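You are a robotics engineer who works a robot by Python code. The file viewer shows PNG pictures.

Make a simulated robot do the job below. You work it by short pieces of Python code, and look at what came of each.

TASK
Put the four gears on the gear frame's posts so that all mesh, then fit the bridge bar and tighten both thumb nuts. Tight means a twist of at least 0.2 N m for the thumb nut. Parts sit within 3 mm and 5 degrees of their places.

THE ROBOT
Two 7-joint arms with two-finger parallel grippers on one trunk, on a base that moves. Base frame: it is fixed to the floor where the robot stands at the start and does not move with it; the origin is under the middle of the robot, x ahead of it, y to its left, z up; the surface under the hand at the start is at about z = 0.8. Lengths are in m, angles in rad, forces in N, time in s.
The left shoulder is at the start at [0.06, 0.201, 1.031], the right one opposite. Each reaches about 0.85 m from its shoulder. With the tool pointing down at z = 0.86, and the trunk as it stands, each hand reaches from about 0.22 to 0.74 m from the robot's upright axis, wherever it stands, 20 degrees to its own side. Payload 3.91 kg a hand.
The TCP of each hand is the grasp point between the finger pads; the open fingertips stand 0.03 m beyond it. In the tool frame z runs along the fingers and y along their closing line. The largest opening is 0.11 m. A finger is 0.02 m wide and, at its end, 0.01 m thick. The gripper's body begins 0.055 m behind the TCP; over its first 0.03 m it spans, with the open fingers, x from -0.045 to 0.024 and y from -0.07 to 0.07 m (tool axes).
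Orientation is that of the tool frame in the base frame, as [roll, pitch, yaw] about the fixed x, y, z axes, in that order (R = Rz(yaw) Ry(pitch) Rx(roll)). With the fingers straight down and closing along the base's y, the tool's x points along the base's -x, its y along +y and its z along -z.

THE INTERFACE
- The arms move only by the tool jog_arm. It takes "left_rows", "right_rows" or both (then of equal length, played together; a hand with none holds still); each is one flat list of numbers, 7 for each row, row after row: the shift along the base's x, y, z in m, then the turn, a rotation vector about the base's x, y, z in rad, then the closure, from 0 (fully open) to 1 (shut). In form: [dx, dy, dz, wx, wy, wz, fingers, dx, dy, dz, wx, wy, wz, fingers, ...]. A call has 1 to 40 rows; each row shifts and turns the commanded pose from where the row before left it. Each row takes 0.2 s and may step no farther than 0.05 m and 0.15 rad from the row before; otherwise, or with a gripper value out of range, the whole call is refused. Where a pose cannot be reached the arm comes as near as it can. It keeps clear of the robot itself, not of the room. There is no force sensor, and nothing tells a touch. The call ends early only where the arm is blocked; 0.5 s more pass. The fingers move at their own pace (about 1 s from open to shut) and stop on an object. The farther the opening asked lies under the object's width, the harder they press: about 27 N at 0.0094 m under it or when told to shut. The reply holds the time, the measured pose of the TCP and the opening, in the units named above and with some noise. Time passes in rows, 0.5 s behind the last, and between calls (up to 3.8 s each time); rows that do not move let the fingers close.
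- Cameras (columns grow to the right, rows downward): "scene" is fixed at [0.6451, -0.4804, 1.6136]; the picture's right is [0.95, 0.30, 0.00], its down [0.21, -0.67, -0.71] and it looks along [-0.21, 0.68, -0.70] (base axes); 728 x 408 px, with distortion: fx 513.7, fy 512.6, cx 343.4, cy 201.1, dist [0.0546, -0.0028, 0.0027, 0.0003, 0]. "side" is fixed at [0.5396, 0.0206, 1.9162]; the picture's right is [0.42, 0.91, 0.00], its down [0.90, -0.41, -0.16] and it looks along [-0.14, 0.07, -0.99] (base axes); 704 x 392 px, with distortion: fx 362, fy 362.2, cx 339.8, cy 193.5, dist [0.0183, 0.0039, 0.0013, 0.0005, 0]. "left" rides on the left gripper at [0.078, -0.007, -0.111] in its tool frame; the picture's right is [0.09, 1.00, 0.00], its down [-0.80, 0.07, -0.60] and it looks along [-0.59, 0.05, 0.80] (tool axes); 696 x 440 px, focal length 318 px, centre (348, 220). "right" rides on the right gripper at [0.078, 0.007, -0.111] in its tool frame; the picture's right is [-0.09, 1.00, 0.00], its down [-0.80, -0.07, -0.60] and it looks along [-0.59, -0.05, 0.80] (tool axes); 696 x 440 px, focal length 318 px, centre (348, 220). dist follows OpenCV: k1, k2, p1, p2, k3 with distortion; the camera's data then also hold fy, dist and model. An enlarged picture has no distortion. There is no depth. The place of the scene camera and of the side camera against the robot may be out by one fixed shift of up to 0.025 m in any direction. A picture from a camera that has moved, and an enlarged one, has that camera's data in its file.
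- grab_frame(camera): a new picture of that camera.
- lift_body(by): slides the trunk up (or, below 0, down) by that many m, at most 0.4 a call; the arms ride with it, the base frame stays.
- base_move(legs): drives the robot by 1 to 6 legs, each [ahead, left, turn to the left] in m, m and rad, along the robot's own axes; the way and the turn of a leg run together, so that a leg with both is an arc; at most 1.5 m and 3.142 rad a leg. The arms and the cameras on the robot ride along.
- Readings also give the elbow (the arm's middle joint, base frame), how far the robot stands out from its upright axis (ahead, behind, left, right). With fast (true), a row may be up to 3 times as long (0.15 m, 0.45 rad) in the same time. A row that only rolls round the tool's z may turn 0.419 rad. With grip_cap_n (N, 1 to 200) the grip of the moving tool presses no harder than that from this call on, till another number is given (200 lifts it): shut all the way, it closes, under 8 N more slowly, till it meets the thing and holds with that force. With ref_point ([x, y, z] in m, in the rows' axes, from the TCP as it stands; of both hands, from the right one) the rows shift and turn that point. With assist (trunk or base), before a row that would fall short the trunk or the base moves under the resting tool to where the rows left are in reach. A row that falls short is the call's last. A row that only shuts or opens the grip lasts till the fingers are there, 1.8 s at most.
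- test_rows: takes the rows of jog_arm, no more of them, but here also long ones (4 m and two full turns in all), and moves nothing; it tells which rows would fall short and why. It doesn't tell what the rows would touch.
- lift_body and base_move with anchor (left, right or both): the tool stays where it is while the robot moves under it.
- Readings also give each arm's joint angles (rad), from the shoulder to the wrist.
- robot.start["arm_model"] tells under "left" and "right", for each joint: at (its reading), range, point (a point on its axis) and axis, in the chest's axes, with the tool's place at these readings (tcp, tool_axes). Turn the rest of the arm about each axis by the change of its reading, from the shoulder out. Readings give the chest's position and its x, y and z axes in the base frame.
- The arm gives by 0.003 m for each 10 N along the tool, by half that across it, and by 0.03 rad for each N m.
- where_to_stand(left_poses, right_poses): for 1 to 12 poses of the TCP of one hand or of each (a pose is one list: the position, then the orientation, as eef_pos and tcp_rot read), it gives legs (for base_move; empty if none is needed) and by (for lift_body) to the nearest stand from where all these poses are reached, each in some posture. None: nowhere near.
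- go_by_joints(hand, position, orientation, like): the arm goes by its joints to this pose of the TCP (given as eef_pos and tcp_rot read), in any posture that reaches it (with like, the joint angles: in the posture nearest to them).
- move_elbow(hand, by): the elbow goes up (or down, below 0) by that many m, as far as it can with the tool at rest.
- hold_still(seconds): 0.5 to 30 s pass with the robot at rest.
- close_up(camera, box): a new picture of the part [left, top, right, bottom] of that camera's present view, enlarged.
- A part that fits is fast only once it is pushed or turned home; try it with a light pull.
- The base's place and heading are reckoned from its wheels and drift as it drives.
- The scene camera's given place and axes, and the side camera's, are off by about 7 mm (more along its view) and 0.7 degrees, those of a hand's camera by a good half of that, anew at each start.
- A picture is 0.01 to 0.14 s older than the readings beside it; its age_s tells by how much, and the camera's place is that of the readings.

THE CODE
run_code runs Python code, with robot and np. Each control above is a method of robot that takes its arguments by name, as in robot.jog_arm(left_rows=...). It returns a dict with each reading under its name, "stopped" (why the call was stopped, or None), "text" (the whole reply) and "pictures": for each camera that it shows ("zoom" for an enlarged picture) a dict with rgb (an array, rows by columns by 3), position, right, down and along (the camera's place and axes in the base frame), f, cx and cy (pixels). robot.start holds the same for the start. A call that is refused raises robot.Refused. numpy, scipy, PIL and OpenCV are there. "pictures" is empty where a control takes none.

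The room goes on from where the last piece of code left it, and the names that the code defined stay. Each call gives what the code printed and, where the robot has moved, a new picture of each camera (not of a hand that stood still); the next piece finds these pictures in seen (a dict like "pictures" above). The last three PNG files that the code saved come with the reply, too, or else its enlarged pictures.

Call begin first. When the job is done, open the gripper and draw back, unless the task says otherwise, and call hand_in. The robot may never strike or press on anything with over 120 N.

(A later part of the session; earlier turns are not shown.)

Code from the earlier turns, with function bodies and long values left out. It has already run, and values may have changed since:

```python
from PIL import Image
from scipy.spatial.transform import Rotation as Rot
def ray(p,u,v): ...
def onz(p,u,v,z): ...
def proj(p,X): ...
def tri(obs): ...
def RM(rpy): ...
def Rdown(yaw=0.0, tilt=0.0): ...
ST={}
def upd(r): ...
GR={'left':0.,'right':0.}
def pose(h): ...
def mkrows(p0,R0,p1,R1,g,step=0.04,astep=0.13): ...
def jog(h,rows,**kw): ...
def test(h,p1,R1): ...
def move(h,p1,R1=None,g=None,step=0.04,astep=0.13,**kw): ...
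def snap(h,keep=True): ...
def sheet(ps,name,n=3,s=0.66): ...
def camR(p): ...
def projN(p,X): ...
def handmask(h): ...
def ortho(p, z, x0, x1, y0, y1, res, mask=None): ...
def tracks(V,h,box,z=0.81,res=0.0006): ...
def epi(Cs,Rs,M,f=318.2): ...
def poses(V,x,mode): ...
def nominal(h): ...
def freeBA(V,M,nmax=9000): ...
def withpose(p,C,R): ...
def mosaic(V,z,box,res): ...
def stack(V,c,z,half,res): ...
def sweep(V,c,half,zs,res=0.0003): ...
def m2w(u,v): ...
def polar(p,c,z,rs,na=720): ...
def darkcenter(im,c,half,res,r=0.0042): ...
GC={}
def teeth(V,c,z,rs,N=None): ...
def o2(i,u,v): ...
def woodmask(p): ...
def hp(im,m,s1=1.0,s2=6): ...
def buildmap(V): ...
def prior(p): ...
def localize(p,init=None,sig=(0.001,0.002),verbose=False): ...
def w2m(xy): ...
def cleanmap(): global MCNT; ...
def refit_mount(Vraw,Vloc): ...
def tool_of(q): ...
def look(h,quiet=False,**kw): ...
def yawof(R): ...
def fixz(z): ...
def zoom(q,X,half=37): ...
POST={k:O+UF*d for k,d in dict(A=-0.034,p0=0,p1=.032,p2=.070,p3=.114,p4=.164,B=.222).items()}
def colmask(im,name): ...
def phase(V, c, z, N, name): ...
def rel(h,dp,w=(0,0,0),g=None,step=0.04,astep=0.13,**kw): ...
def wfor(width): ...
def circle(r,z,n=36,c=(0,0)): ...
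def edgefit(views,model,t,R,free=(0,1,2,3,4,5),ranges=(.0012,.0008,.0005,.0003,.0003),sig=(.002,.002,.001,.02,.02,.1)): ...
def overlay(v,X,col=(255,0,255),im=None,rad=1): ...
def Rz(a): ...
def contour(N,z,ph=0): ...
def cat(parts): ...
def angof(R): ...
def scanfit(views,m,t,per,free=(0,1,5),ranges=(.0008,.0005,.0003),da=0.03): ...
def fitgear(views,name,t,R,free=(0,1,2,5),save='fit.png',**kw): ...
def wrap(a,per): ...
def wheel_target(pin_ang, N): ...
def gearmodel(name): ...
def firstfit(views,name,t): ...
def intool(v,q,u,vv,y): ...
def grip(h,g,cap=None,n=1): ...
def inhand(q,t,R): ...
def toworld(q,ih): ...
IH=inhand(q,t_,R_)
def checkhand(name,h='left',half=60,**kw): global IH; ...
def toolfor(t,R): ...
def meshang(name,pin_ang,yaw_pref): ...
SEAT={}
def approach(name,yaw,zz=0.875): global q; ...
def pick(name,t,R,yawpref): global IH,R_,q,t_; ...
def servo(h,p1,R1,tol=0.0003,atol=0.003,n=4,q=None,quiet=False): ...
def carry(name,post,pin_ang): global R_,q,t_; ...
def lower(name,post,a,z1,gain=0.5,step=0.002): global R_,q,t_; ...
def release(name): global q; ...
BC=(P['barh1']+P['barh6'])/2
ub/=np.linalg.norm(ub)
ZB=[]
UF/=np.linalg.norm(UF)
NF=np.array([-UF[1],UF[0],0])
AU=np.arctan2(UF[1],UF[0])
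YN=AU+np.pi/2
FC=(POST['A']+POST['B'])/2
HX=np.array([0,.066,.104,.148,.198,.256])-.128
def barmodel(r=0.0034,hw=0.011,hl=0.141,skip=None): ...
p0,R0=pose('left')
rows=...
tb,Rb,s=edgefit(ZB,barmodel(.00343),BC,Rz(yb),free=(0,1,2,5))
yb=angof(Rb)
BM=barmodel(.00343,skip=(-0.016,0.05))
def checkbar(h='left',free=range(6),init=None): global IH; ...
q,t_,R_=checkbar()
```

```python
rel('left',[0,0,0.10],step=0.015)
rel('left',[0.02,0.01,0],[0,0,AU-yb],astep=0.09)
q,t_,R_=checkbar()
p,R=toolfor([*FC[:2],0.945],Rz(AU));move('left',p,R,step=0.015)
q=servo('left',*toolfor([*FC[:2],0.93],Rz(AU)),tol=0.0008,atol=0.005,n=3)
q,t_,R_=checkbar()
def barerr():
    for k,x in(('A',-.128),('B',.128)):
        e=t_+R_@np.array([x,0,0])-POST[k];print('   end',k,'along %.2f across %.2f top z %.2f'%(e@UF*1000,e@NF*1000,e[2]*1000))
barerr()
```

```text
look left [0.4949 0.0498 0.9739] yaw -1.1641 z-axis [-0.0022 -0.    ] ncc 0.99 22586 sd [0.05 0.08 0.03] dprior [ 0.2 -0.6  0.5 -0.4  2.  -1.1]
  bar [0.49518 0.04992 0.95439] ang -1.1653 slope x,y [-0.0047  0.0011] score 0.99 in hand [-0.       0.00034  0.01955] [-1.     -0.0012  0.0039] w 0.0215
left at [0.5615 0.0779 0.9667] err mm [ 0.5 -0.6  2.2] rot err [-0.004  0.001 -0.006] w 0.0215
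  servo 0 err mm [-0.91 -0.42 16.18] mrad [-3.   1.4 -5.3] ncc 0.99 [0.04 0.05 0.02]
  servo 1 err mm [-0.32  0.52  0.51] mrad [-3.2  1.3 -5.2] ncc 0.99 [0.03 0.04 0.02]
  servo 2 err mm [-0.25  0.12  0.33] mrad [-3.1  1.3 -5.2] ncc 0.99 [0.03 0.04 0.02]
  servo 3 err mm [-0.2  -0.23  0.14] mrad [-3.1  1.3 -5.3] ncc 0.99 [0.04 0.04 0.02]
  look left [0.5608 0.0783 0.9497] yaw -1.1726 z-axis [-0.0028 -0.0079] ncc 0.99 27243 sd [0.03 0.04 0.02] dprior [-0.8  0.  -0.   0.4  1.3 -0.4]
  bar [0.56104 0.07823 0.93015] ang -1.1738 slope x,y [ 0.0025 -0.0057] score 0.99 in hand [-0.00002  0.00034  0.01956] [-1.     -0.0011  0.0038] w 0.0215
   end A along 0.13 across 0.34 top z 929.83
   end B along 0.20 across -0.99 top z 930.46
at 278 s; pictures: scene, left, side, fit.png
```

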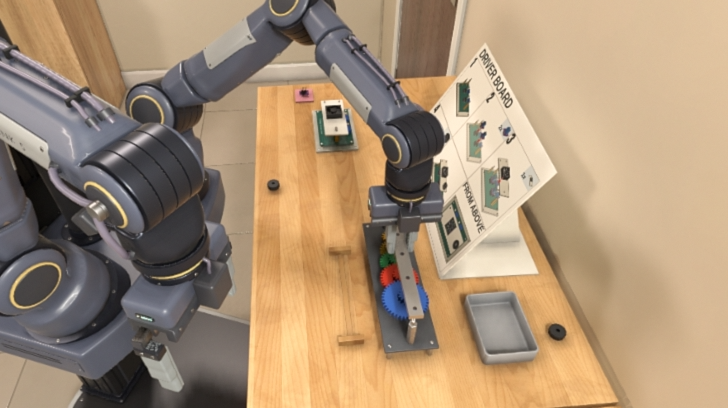

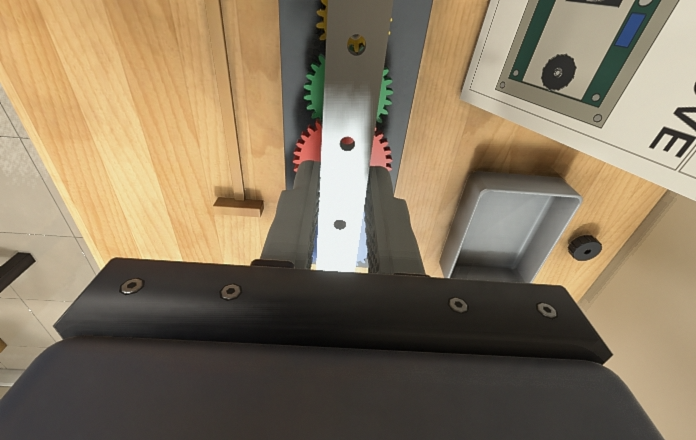

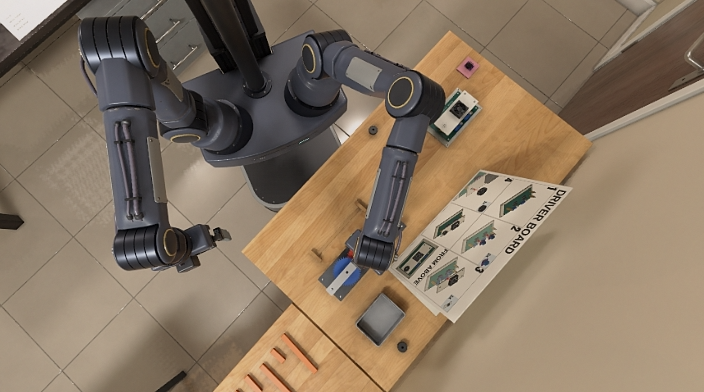

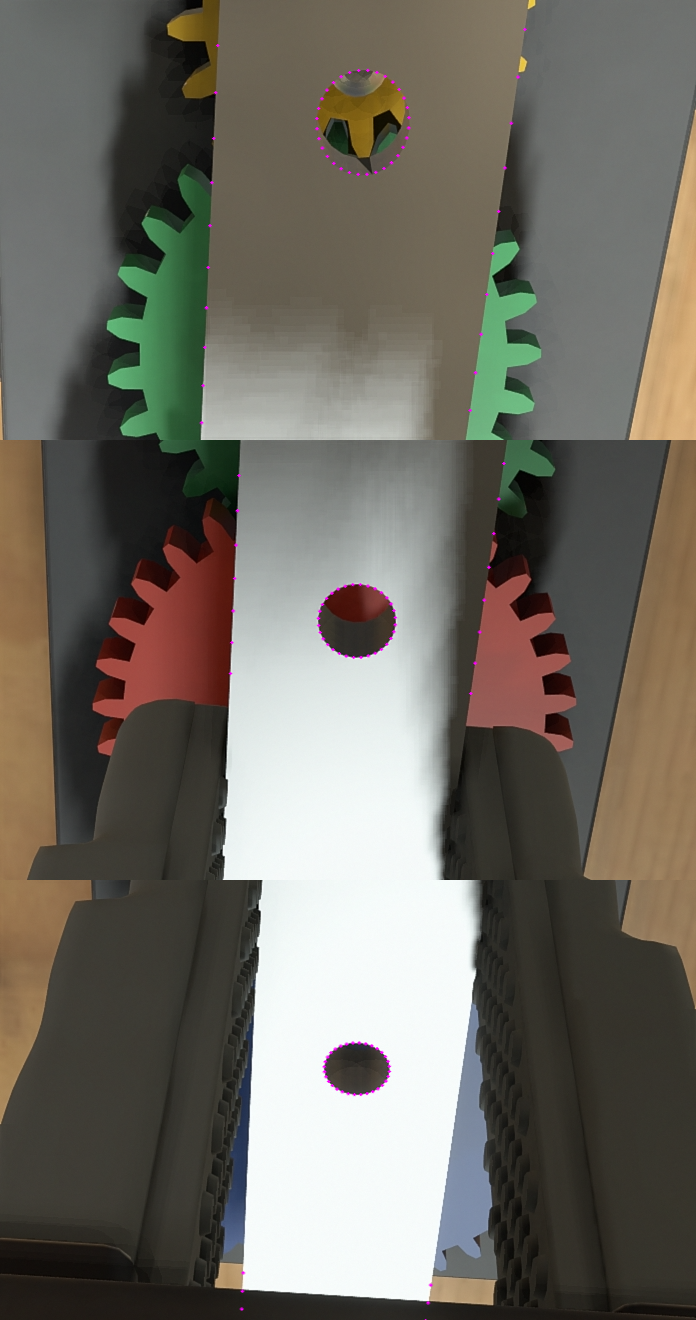

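```python
def trimbar(ztop,wig=0.02):
    global q,t_,R_
    d=np.array([*FC[:2],ztop])-t_;d=d-np.clip(d*0.3,-.0004,.0004)
    w=Rot.from_matrix(Rz(AU)@R_.T).as_rotvec();g=GR['left']
    w[:2]=np.where(abs(w[:2])>0.004,w[:2]*.7,0)
    if abs(w[2])>0.002 and wig:
        rows=[[*(d/3),*(w[:2]/2),-wig,g],[*(d/3),0,0,0,g],[*(d/3),*(w[:2]/2),wig+w[2],g],[0,0,0,0,0,0,g]]
        jog('left',rows)
    else: rel('left',d,[*w[:2],0],step=0.003)
    q,t_,R_=checkbar();barerr()
trimbar(0.920)
trimbar(0.916)
```

```text
look left [0.5611 0.0789 0.9403] yaw -1.1611 z-axis [-0.0014  0.0019] ncc 0.99 26809 sd [0.03 0.04 0.02] dprior [-0.  -0.2  0.2 -0.5  0.4 -0.6]
  bar [0.56135 0.07907 0.92077] ang -1.1624 slope x,y [-0.0061 -0.0011] score 0.99 in hand [-0.00002  0.00033  0.01956] [-1.     -0.0013  0.0037] w 0.0215
   end A along -0.52 across -0.50 top z 921.55
   end B along -0.47 across 1.08 top z 919.99
  look left [0.5616 0.0777 0.9365] yaw -1.1702 z-axis [-0.0006 -0.0067] ncc 0.99 26625 sd [0.03 0.04 0.02] dprior [ 0.1 -0.  -0.  -1.6  0.9 -1.1]
  bar [0.56191 0.07766 0.9169 ] ang -1.1715 slope x,y [ 0.002  -0.0044] score 0.99 in hand [-0.00001  0.00033  0.01955] [-1.     -0.0013  0.004 ] w 0.0215
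   end A along 0.99 across 0.62 top z 916.64
   end B along 1.06 across -0.12 top z 917.16
at 282 s; pictures: scene, left, side, fit.png
```

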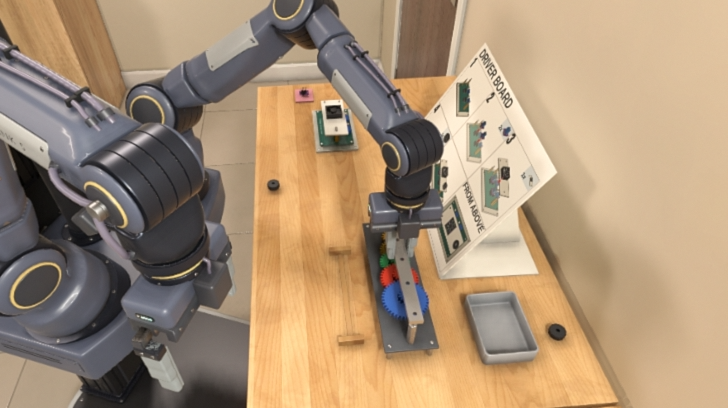

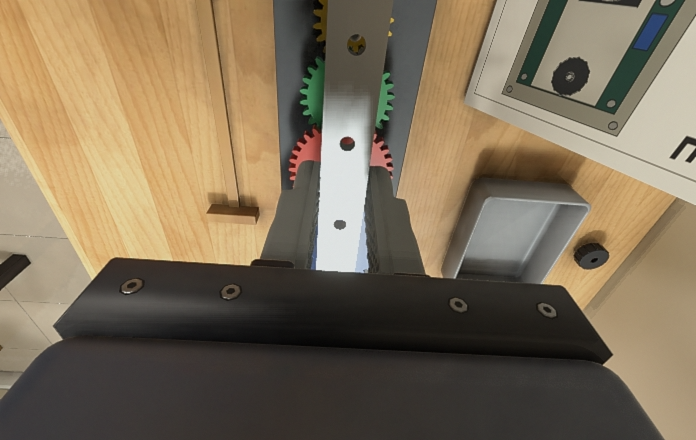

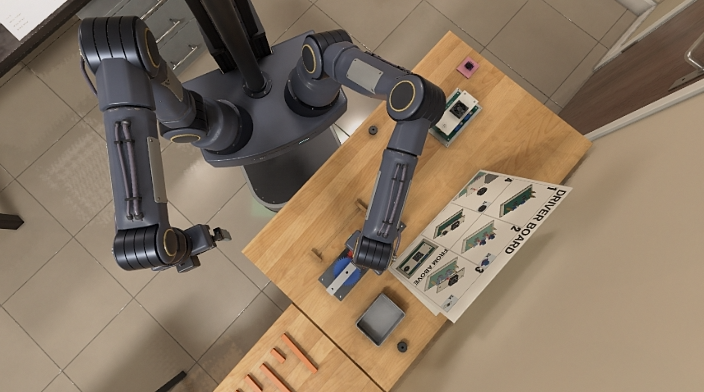

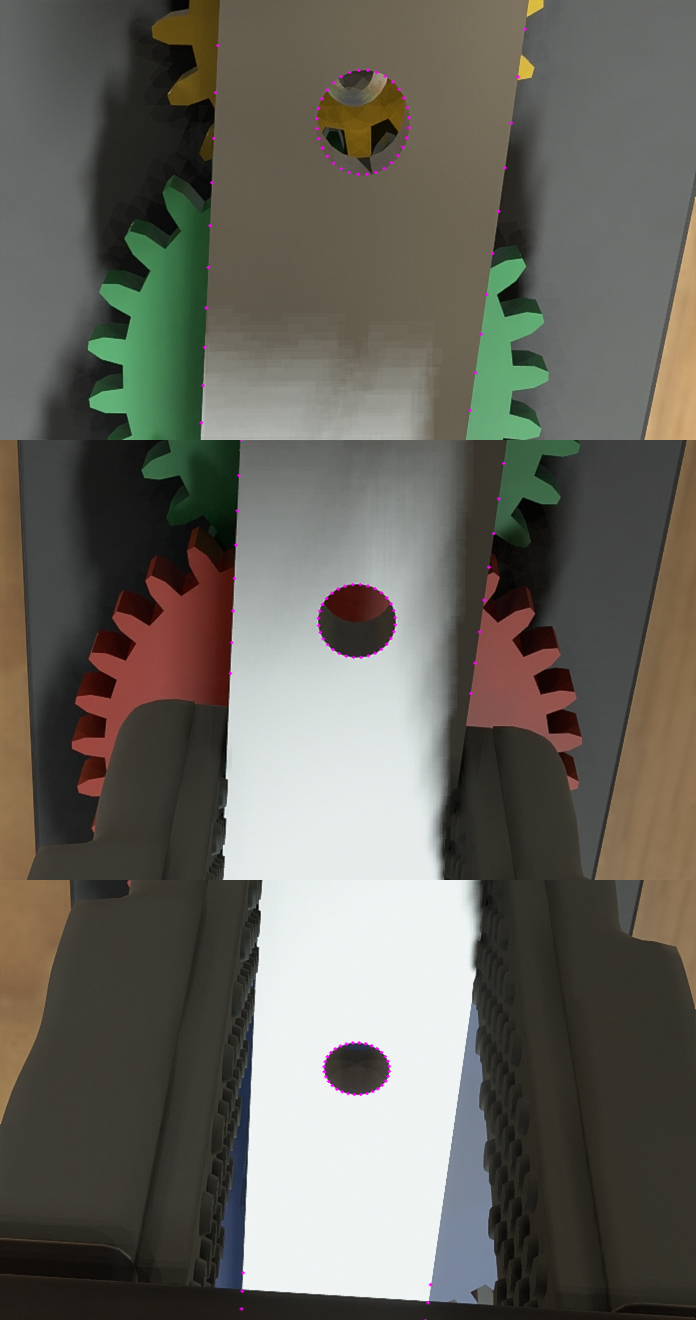

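```python
def enderr():return max(np.linalg.norm((t_+R_@np.array([x,0,0])-POST[k])[:2]) for k,x in(('A',-.128),('B',.128)))
def shiftbar(ztop,gain=0.7,step=0.002):
    global q,t_,R_
    d=np.array([*FC[:2],ztop])-t_;d[:2]*=gain
    rel('left',d,step=step);q,t_,R_=checkbar();barerr();return t_[2]-ztop
for i in range(5):
    shiftbar(0.9145)
    if enderr()<0.0007:break
print(enderr())
robot.close_up(camera='scene',box=[380,290,450,350]);
```

```text
look left [0.5604 0.0776 0.933 ] yaw -1.1702 z-axis [-0.0005 -0.0065] ncc 0.99 26272 sd [0.03 0.04 0.02] dprior [-0.9 -0.2  0.1 -1.  -0.2 -0.9]
  bar [0.56067 0.07761 0.91345] ang -1.1714 slope x,y [ 0.0016 -0.0038] score 0.99 in hand [-0.00001  0.00034  0.01954] [-1.     -0.0012  0.0042] w 0.0215
   end A along 0.56 across -0.54 top z 913.25
   end B along 0.62 across -1.28 top z 913.65
  look left [0.5611 0.0785 0.9339] yaw -1.1705 z-axis [-0.0006 -0.0064] ncc 0.99 26278 sd [0.03 0.04 0.02] dprior [-0.1 -0.3 -0.7 -1.5  0.2 -0.8]
  bar [0.56138 0.07851 0.91429] ang -1.1718 slope x,y [ 0.0018 -0.005 ] score 0.98 in hand [-0.00003  0.00033  0.01957] [-1.     -0.0013  0.0038] w 0.0215
   end A along 0.00 across 0.51 top z 914.05
   end B along 0.07 across -0.31 top z 914.52
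0.0005106262305992766
at 284 s; pictures: scene, side, fit.png
```

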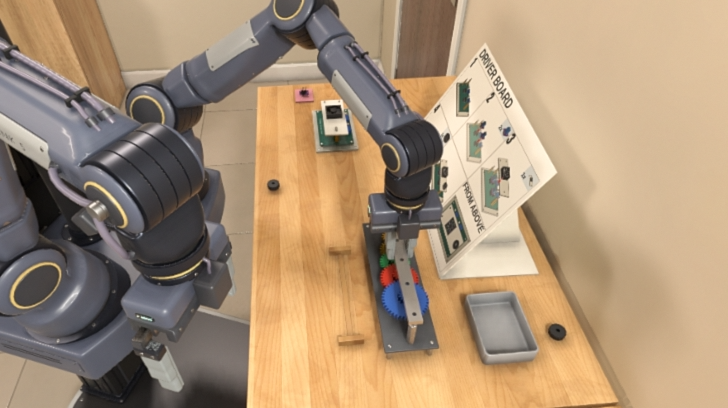

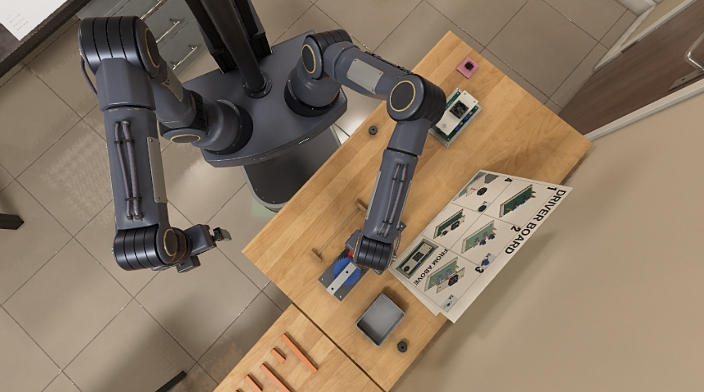

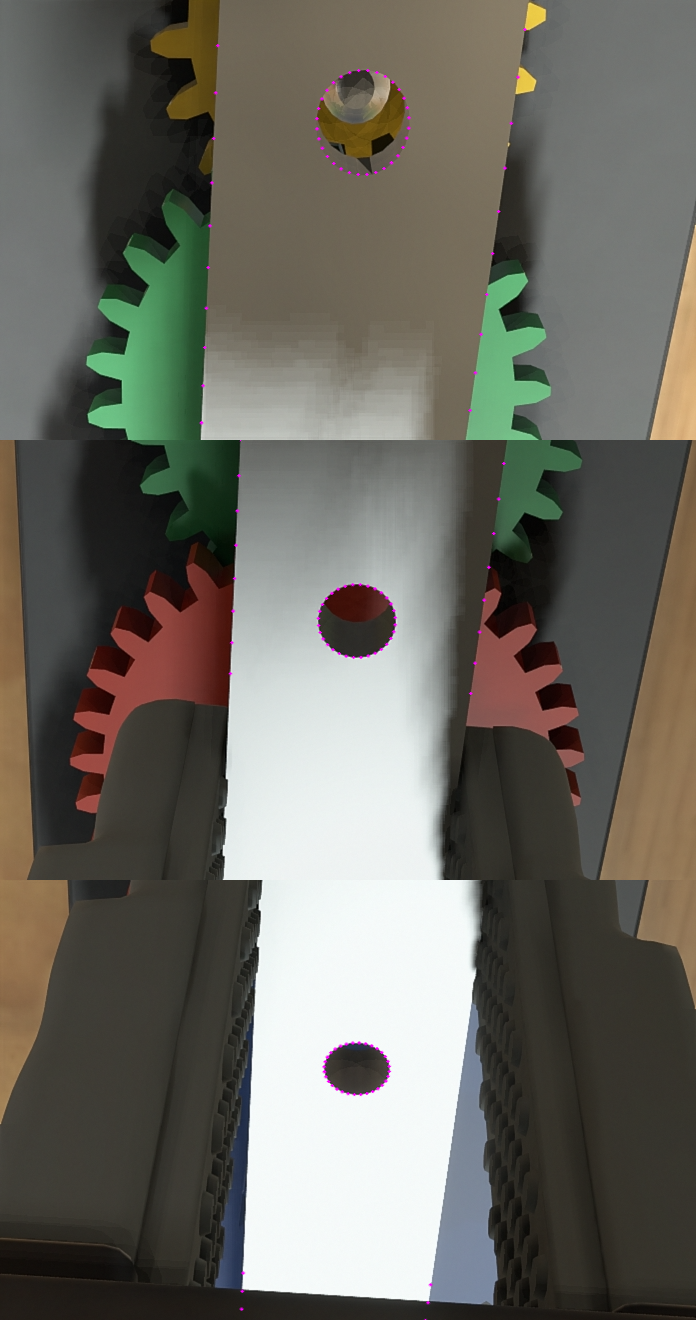

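```python
for z1 in(0.910,0.906,0.901,0.897,0.8938):
    e=shiftbar(z1,gain=0.4,step=0.001)
    if e>0.0015 or abs(R_[2,0])>0.01:print('held up');break
r=robot.close_up(camera='scene',box=[380,290,450,350]);Image.fromarray(r['pictures']['zoom']['rgb']).save('sc.png')
```

```text
look left [0.5609 0.078  0.9297] yaw -1.1705 z-axis [-0.0006 -0.0064] ncc 0.99 25874 sd [0.03 0.04 0.02] dprior [ 0.3 -0.  -0.2 -1.5  0.9  0.2]
  bar [0.56124 0.07796 0.91017] ang -1.1717 slope x,y [ 0.0014 -0.0055] score 0.98 in hand [-0.00002  0.00033  0.01954] [-1.     -0.0013  0.0042] w 0.0215
   end A along 0.46 across 0.16 top z 909.99
   end B along 0.52 across -0.65 top z 910.36
  look left [0.5608 0.0783 0.9255] yaw -1.1703 z-axis [-0.0006 -0.0062] ncc 0.99 25479 sd [0.03 0.04 0.02] dprior [-0.2  0.9 -1.1 -1.1  0.2  0.4]
  bar [0.56105 0.07831 0.90603] ang -1.1713 slope x,y [ 0.0012 -0.0059] score 0.97 in hand [-0.       0.00034  0.01951] [-1.     -0.001   0.0042] w 0.0215
   end A along 0.06 across 0.07 top z 905.87
   end B along 0.13 across -0.63 top z 906.19
  look left [0.5609 0.0786 0.9202] yaw -1.1705 z-axis [-0.0007 -0.0062] ncc 0.99 24762 sd [0.03 0.04 0.02] dprior [-0.5  0.3 -0.  -1.   0.5 -0.1]
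  bar [0.56116 0.07858 0.90061] ang -1.1717 slope x,y [ 0.001 -0.006] score 0.99 in hand [-0.00001  0.00033  0.01954] [-1.     -0.0011  0.0044] w 0.0215
   end A along -0.15 across 0.32 top z 900.49
   end B along -0.08 across -0.47 top z 900.74
  look left [0.5615 0.0788 0.9174] yaw -1.1679 z-axis [-0.0013 -0.006 ] ncc 0.99 24491 sd [0.03 0.04 0.02] dprior [ 0.2  0.   0.1  0.2  0.4 -0.3]
  bar [0.56177 0.07875 0.8978 ] ang -1.1688 slope x,y [ 0.0008 -0.0056] score 0.99 in hand [-0.00001  0.00034  0.01955] [-1.     -0.0009  0.0042] w 0.0215
   end A along -0.07 across 0.59 top z 897.70
   end B along -0.00 across 0.52 top z 897.91
  look left [0.5611 0.0789 0.9156] yaw -1.1697 z-axis [ 0.0001 -0.0031] ncc 0.99 24222 sd [0.03 0.03 0.02] dprior [-0.5 -0.6 -0.  -0.7 -0.  -0.2]
  bar [0.56144 0.07891 0.89602] ang -1.1705 slope x,y [-0.0021 -0.002 ] score 0.99 in hand [-0.00002  0.00033  0.01957] [-1.     -0.0008  0.005 ] w 0.0215
   end A along -0.34 across 0.56 top z 896.29
   end B along -0.28 across 0.06 top z 895.76
held up
at 293 s; pictures: scene, left, side, fit.png, sc.png
```

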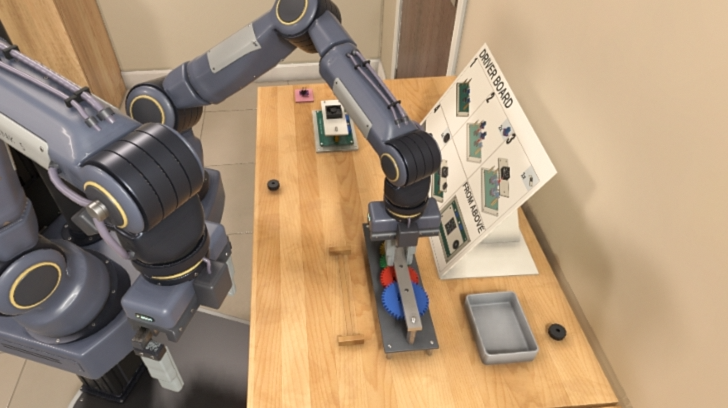

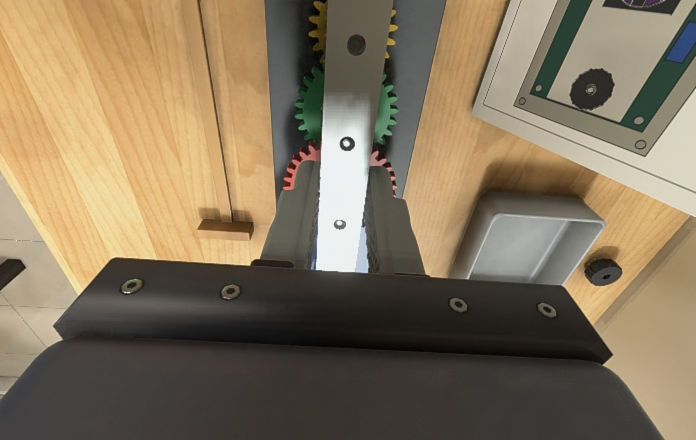

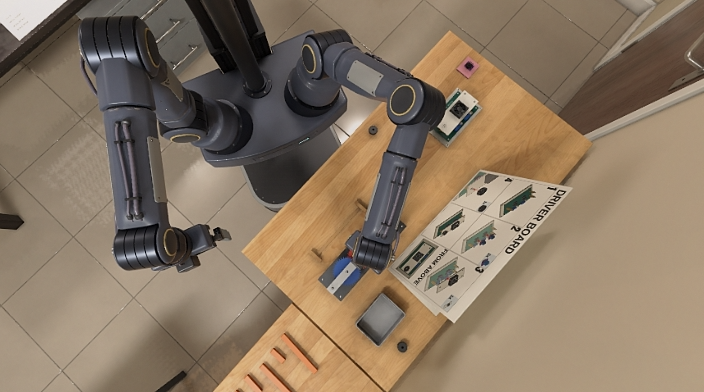

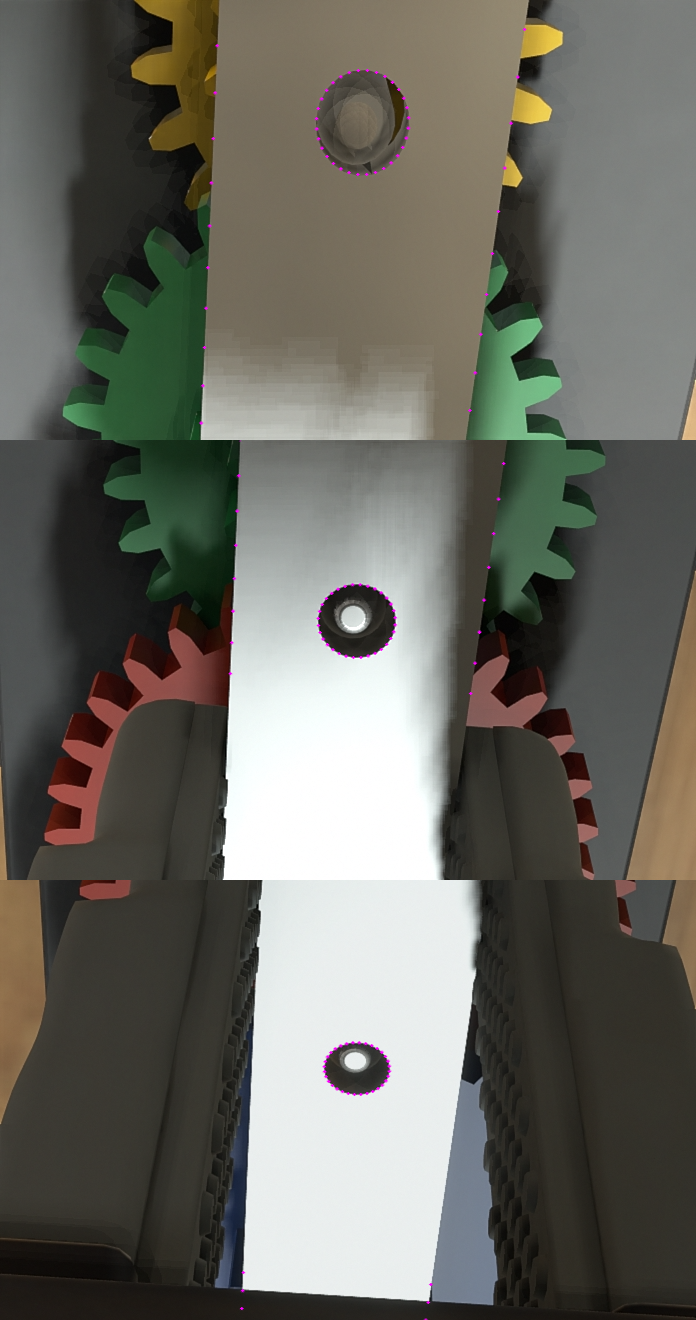

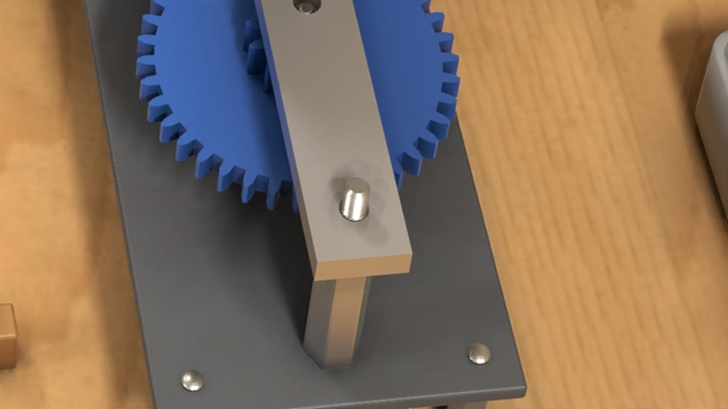

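```python
for v,top,bot in((ZB[2],(108.5,120),(115.5,103)),(ZB[1],(1311-696,166),(1305-696,149))):
    X=onz(v,*top,0.8243)
    zs=np.arange(0.812,0.824,0.0001);e=[np.linalg.norm(projN(v,[X[0],X[1],z_])[0]-bot) for z_ in zs];print('thickness',0.8243-zs[np.argmin(e)],min(e))
sc=r['pictures']['zoom'];X=onz(sc,411,254,0.91)
zs=np.arange(0.89,0.91,0.0001);e=[np.linalg.norm(projN(sc,[X[0],X[1],z_])[0]-[410,272]) for z_ in zs];print('thickness',0.91-zs[np.argmin(e)],min(e))
```

```text
thickness 0.008000000000000451 0.38105756662008183
thickness 0.007500000000000506 1.400678700880301
thickness 0.0075000000000013944 2.5071028288114627
at 293 s; pictures: none, as the robot has not moved
```

```python
rel('left',[0,0,0.001])
grip('left',wfor(0.04))
rel('left',[0,0,0.05],step=0.01)
BMF=barmodel(.00343)
zs=[]
for k in('B','A'):
    move('left',[*POST[k][:2],0.97],Rdown(YN));q=look('left');zs.append(zoom(q,[*POST[k][:2],0.897],37))
tb,Rb,s=edgefit(zs,BMF,[*FC[:2],0.896],Rz(AU));print(tb,angof(Rb)-AU,Rb[2,:2],s)
t_,R_=tb,Rb;barerr()
move('left',[*GC['nut1'],0.97],Rdown(AU))
move('left',[*GC['nut1'],0.875],Rdown(AU));q=look('left');zn=zoom(q,[*GC['nut1'],0.81],37)
sheet(zs+[zn],'z.png',2,1.0)
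```

```text
left width 0.0404
left at [ 0.6097 -0.0402  0.9702] err mm [-1.7 -0.9  0.2] rot err [0.01  0.003 0.003] w 0.0404
  look left [ 0.6091 -0.0409  0.9692] yaw 0.4025 z-axis [-0.0022  0.0107] ncc 0.93 16272 sd [0.2  0.16 0.11] dprior [-0.4 -1.1 -0.6  1.1 -0.5 -1.1]
left at [0.5134 0.1996 0.9687] err mm [ 2.2  3.3 -1.3] rot err [-0.012 -0.004  0.001] w 0.0404
  look left [0.5124 0.1997 0.9707] yaw 0.4022 z-axis [ 0.0042 -0.0075] ncc 0.98 40001 sd [0.11 0.06 0.06] dprior [-0.8 -0.   1.3  0.9 -0.8 -1.4]
[0.5611911  0.07912005 0.89597097] -0.0009268978953984597 [-0.00095613  0.00220117] 0.9465250558969999
   end A along -0.63 across 0.28 top z 896.09
   end B along -0.57 across 0.04 top z 895.85
left at [0.2352 0.2684 0.9714] err mm [ 1.7 -2.1  1.4] rot err [-0.005 -0.006  0.003] w 0.0404
left at [0.2315 0.2703 0.8765] err mm [-2.  -0.2  1.5] rot err [0.    0.002 0.004] w 0.0404
  look left [0.2303 0.2699 0.8765] yaw -1.1677 z-axis [-0.0001  0.0021] ncc 0.99 27365 sd [0.02 0.05 0.03] dprior [-0.3  0.7  0.1 -0.9  1.2 -0.9]
at 306 s; pictures: scene, left, side, z.png
```

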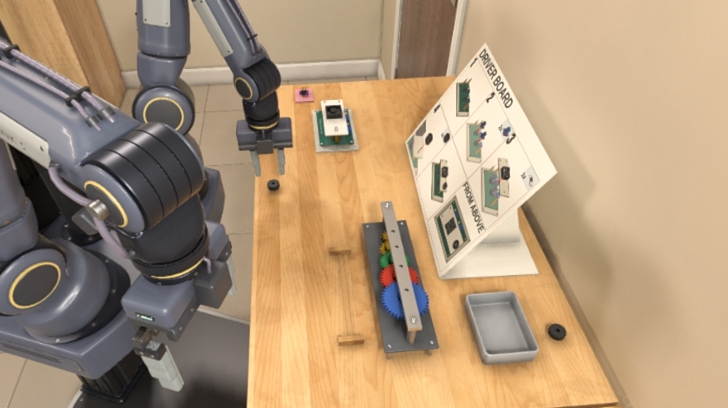

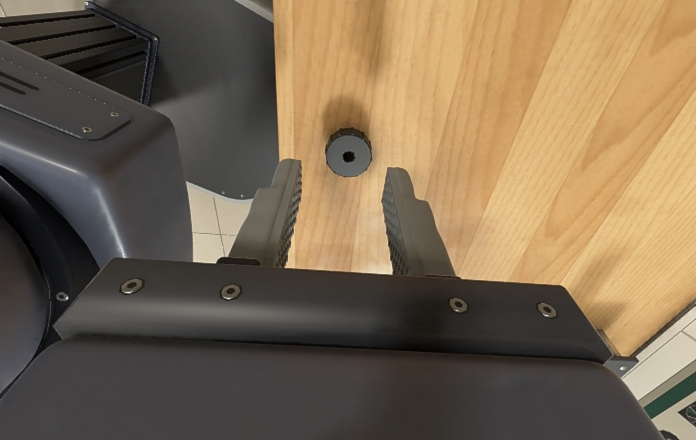

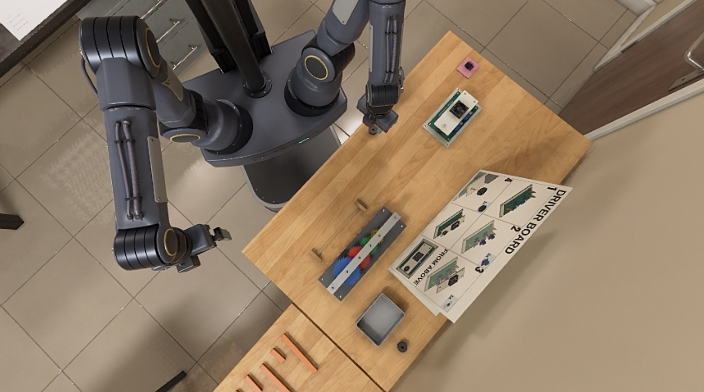

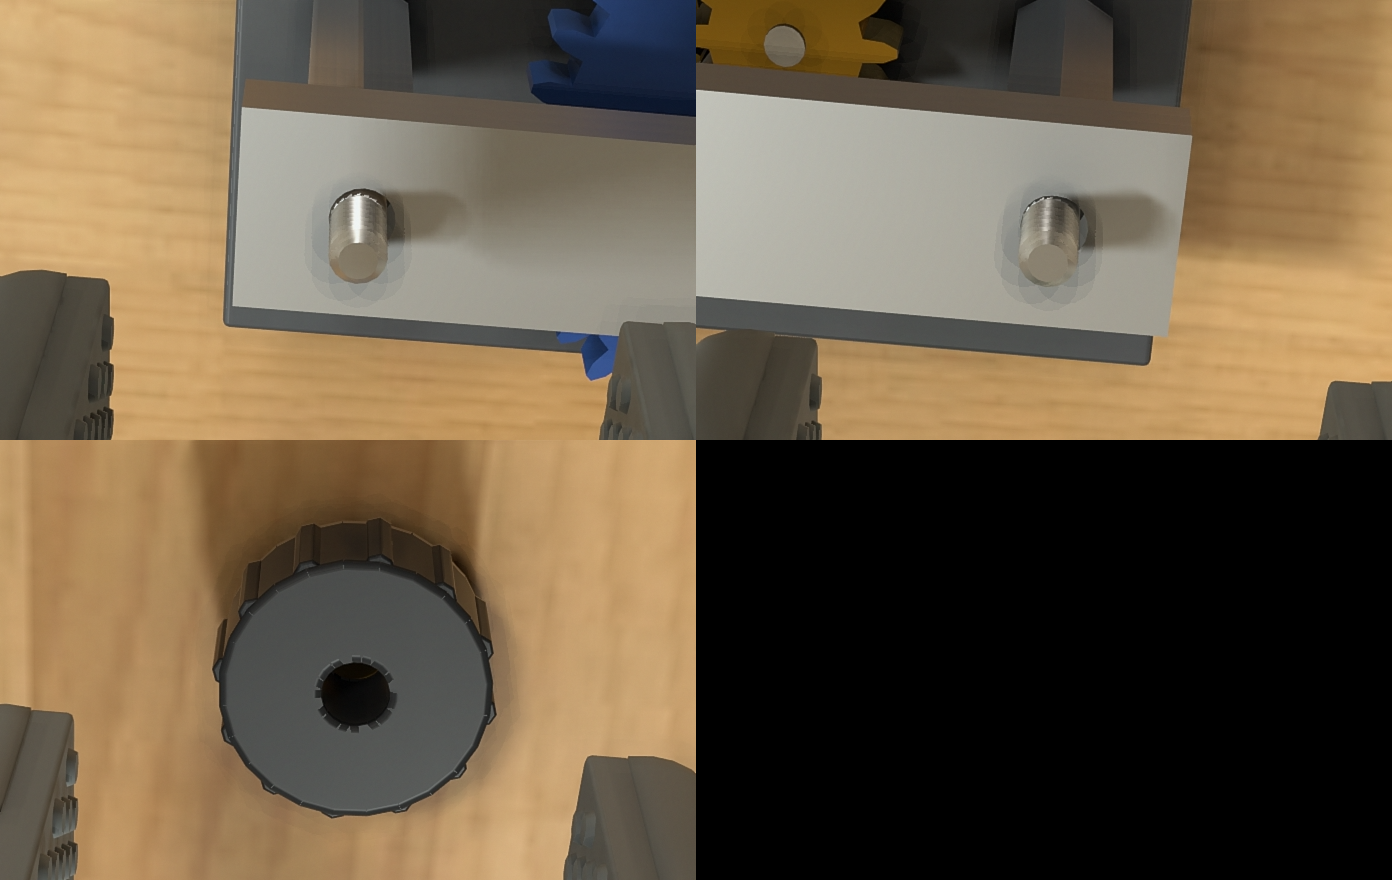

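```python
a=robot.close_up(camera='scene',box=[243,168,303,202])['pictures']['zoom']
b=robot.close_up(camera='scene',box=[527,314,587,348])['pictures']['zoom']
c=robot.close_up(camera='scene',box=[470,110,560,200])['pictures']['zoom']
d=robot.close_up(camera='scene',box=[400,110,470,180])['pictures']['zoom']
sheet([a,b,c,d],'z.png',2,1.0)
for zz in(0.815,0.816,0.817):
  for r0 in(.0135,.014,.0145):
    t,R,s=edgefit([zn],cat([circle(r0,0,72)]),[*GC['nut1'],zz],np.eye(3),free=(0,1));print(zz,r0,t.round(4),round(s,2))
print(onz(zn,356,694-440,.816),onz(zn,321,694-440,.816),onz(zn,391,694-440,.816),onz(zn,221,690-440,.816),onz(zn,492,694-440,.816))
```

```text
0.815 0.0135 [0.2338 0.2701 0.815 ] 0.88
0.815 0.014 [0.2335 0.2706 0.815 ] 0.62
0.815 0.0145 [0.2337 0.2712 0.815 ] 0.61
0.816 0.0135 [0.2336 0.2706 0.816 ] 0.94
0.816 0.014 [0.2332 0.271  0.816 ] 0.54
0.816 0.0145 [0.2329 0.2714 0.816 ] 0.69
0.817 0.0135 [0.2333 0.271  0.817 ] 0.73
0.817 0.014 [0.2331 0.2705 0.817 ] 0.68
0.817 0.0145 [0.2337 0.27   0.817 ] 0.59
[0.23371314 0.27055543 0.816     ] [0.23068632 0.26893508 0.816     ] [0.23674014 0.27217588 0.816     ] [0.22185463 0.26468748 0.816     ] [0.24547623 0.27685258 0.816     ]
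at 306 s; pictures: z.png
```

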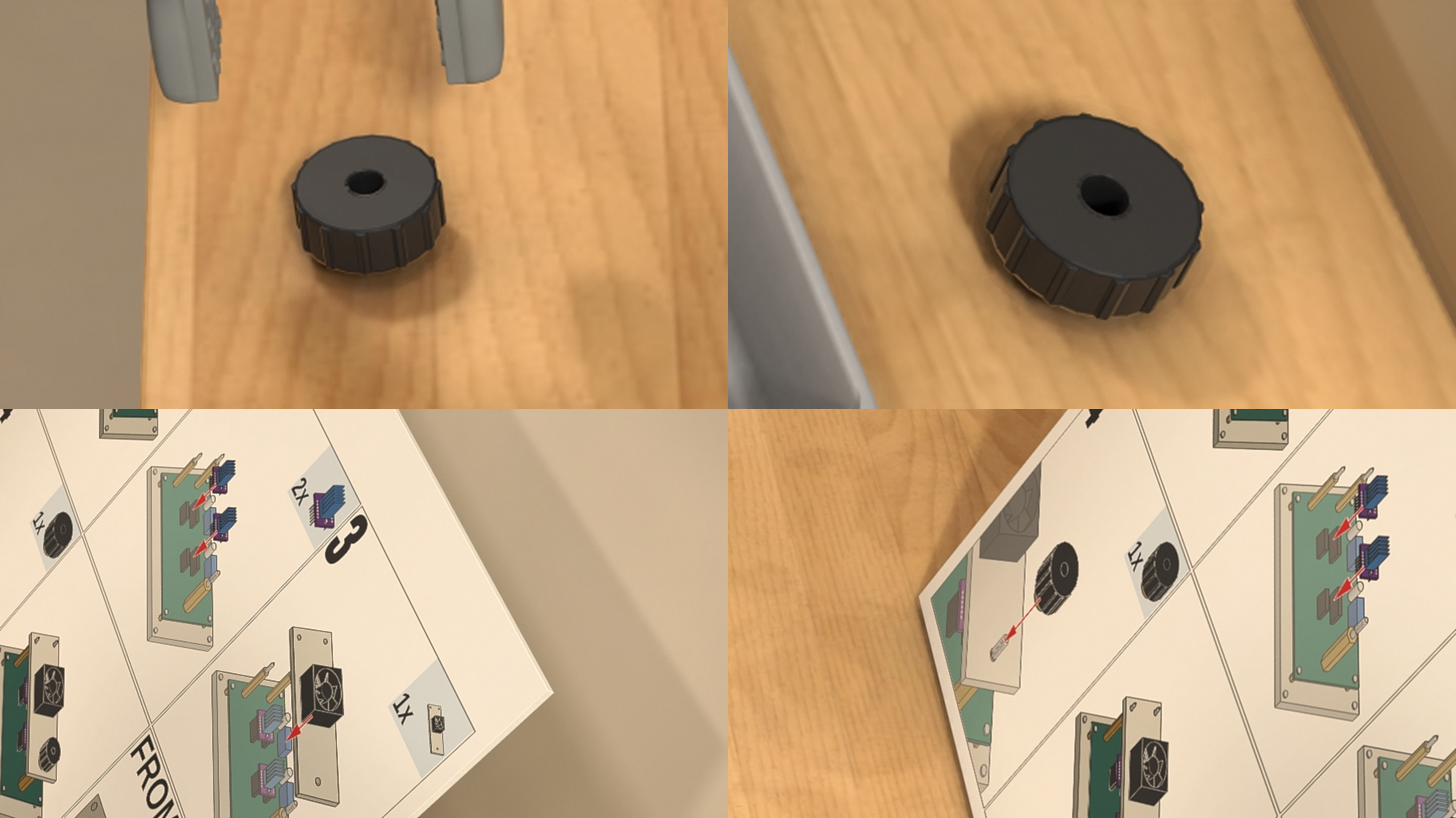

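```python
a=robot.close_up(camera='side',box=[400,20,620,200])
b=robot.close_up(camera='side',box=[200,230,500,392])
c=robot.close_up(camera='scene',box=[250,60,520,210])
```

```text
at 306 s; pictures: 657_zoom.png, 658_zoom.png, 659_zoom.png
```

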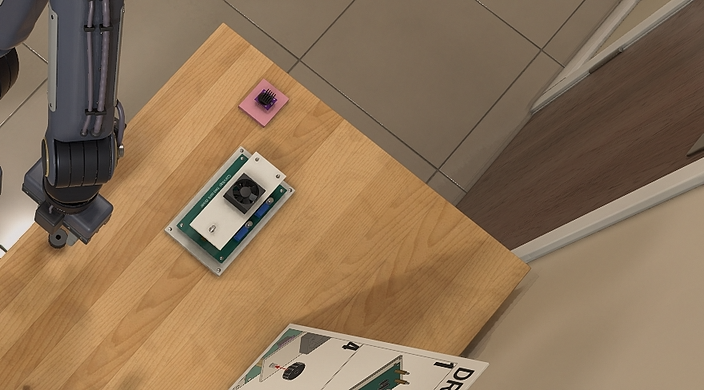

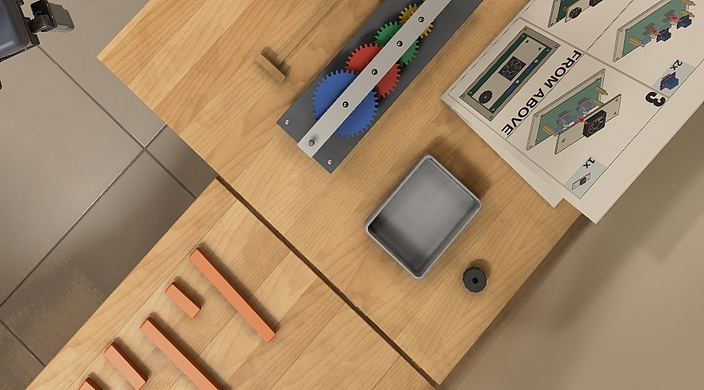

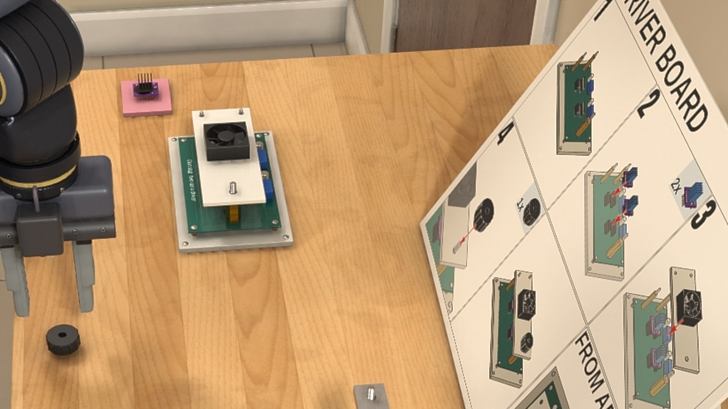

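```python
c0=np.array([0.23371,0.27056,0.816])
for u,v in[(497,716),(467,771),(404,811),(337,818),(270,791),(223,739),(213,668)]:
    X=onz(zn,u,v-440,.8155)-c0;print(round(np.hypot(X[0],X[1]),4),round(wrap(np.arctan2(X[1],X[0]),np.pi/6),3))
def nutmodel():
    a=np.arange(12)*np.pi/6
    parts=[]
    for d in(-.12,-.06,0,.06,.12):
        b=a+np.pi/12+d;e=np.c_[np.cos(b),np.sin(b),0*b];parts.append((e*0.01342+[0,0,.0158],e))
    parts.append(circle(.00343,.0158,36))
    return cat(parts)
def ribmodel():
    a=np.arange(12)*np.pi/6;parts=[]
    e=np.c_[np.cos(a),np.sin(a),0*a];t=np.c_[-e[:,1],e[:,0],0*a]
    parts.append((e*.0140+[0,0,.0152],e))
    for s in(1,-1):
        n=e*.7+s*t*.7;parts.append((e*.01372+s*t*.0008+[0,0,.0152],n))
    return cat(parts)
NM=nutmodel()
tn,Rn,s=edgefit([zn],NM,[0.2337,0.27056,0.8002],np.eye(3),free=(0,1,2));print(tn,s)
Image.fromarray(overlay(zn,NM[0]@Rn.T+tn)).save('fit.png')
Image.fromarray(ortho(zn,.8155,tn[0]-.016,tn[0]+.016,tn[1]-.016,tn[1]+.016,0.00005)[0]).save('o.png')
print(ST['left_joint angles'])
```

```text
0.0142 -0.216
0.0142 -0.165
0.0141 -0.197
0.0141 -0.169
0.014 -0.184
0.0142 -0.189
0.0142 -0.21
[0.23361906 0.27052465 0.80023273] 0.8015811997250436
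[0.543, 0.042, 0.279, 2.555, -0.7, 0.564, -0.829]
at 306 s; pictures: fit.png, o.png
```

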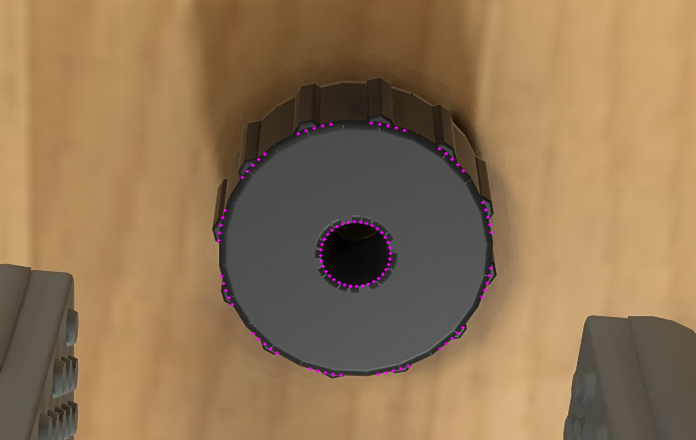

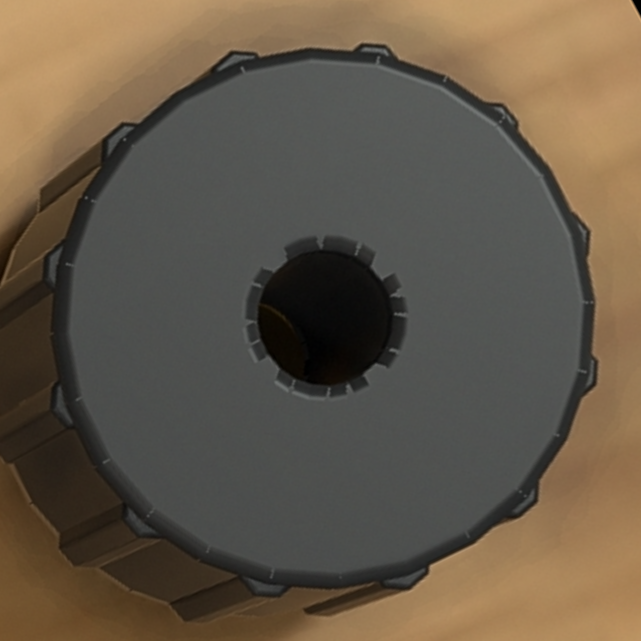

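```python
def nutmodel(ribs=True):
    a=np.arange(12)*np.pi/6;parts=[]
    for d in(-.14,-.08,-.03,.03,.08,.14):
        b=a+np.pi/12+d;e=np.c_[np.cos(b),np.sin(b),0*b];parts.append((e*0.01345+[0,0,.0153],e))
    parts.append(circle(.00335,.0153,36))
    if ribs:
        e=np.c_[np.cos(a),np.sin(a),0*a];t=np.c_[-e[:,1],e[:,0],0*a]
        parts.append((e*.0140+[0,0,.0153],e))
        for s in(1,-1):parts.append((e*.01375+s*t*.00085+[0,0,.0153],e*.77+s*t*.64))
    return cat(parts)
NM=nutmodel()
tn,Rn,s=edgefit([zn],NM,[0.2337,0.27056,0.8002],Rz(-0.19),free=(0,1,2,5),ranges=(.0006,.0004,.0003,.0003));print(tn,angof(Rn),s)
def checknut(h='left',free=(0,1,2,5),init=None,sig=(.002,.002,.001,.01,.01,.05),ranges=(.0008,.0005,.0003,.0003),quiet=False):
    global IH,zn
    q=look(h,quiet=quiet);t,R=toworld(q,IH) if init is None else init
    zn=zoom(q,t+[0,0,.013],37)
    t,R,s=edgefit([zn],NM,t,R,free=free,sig=sig,ranges=ranges);IH=inhand(q,t,R)
    Image.fromarray(overlay(zn,NM[0]@R.T+t)).save('fit.png')
    print('  nut',t.round(5),'ang %.4f'%angof(R),'axis',R[:2,2].round(4),'score %.2f'%s,'in hand',IH[0].round(5),'%.3f'%angof(IH[1]),'w',ST[h+'_gripper_width'])
    return q,t,R
gy=AU+wrap(angof(Rn)+np.pi/12-AU,np.pi/6);print(gy)
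off=Rdown(gy)@np.array([0,0.00033,0])
q=servo('left',[*(tn-off)[:2],0.855],Rdown(gy),tol=0.001,atol=0.01,q=q,n=2)
q=servo('left',[*(tn-off)[:2],0.834],Rdown(gy),tol=0.0005,atol=0.007,q=q,n=4)
q,t_,R_=checknut(init=(tn,Rn))
```

```text
[0.23365808 0.2704596  0.80051675] -0.20296198505602592 0.9253167077591482
-0.9883601484534741
  servo 0 err mm [-3.11 -0.35 21.48] mrad [   2.1    0.3 -179.3] ncc 0.99 [0.02 0.05 0.03]
  servo 1 err mm [-0.97 -0.65  0.34] mrad [ 1.4  4.5 -6.3] ncc 0.99 [0.02 0.06 0.04]
  servo 2 err mm [ 0.42 -0.15 -0.  ] mrad [ 1.5  4.3 -6.5] ncc 0.99 [0.02 0.06 0.04]
  servo 0 err mm [ 0.42 -0.15 21.  ] mrad [ 1.5  4.3 -6.5] ncc 0.99 [0.02 0.06 0.04]
  servo 1 err mm [-0.76 -0.33  0.95] mrad [ 1.4  4.6 -6.4] ncc 0.99 [0.02 0.06 0.04]
  servo 2 err mm [ 0.45 -0.95  0.35] mrad [ 1.4  4.5 -6.5] ncc 0.99 [0.02 0.06 0.04]
  servo 3 err mm [-0.15 -0.04 -0.21] mrad [ 3.5 -2.7  2.4] ncc 0.99 [0.02 0.06 0.04]
  look left [0.2332 0.2703 0.8338] yaw -0.9861 z-axis [0.0026 0.0036] ncc 0.99 20498 sd [0.02 0.06 0.04] dprior [ 0.4  0.1  0.2 -0.3  1.1  0.4]
  nut [0.23367 0.27044 0.80066] ang -0.2042 axis [0. 0.] score 0.81 in hand [-0.00014  0.00031  0.03313] 2.360 w 0.0404
at 312 s; pictures: scene, left, side, fit.png
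```

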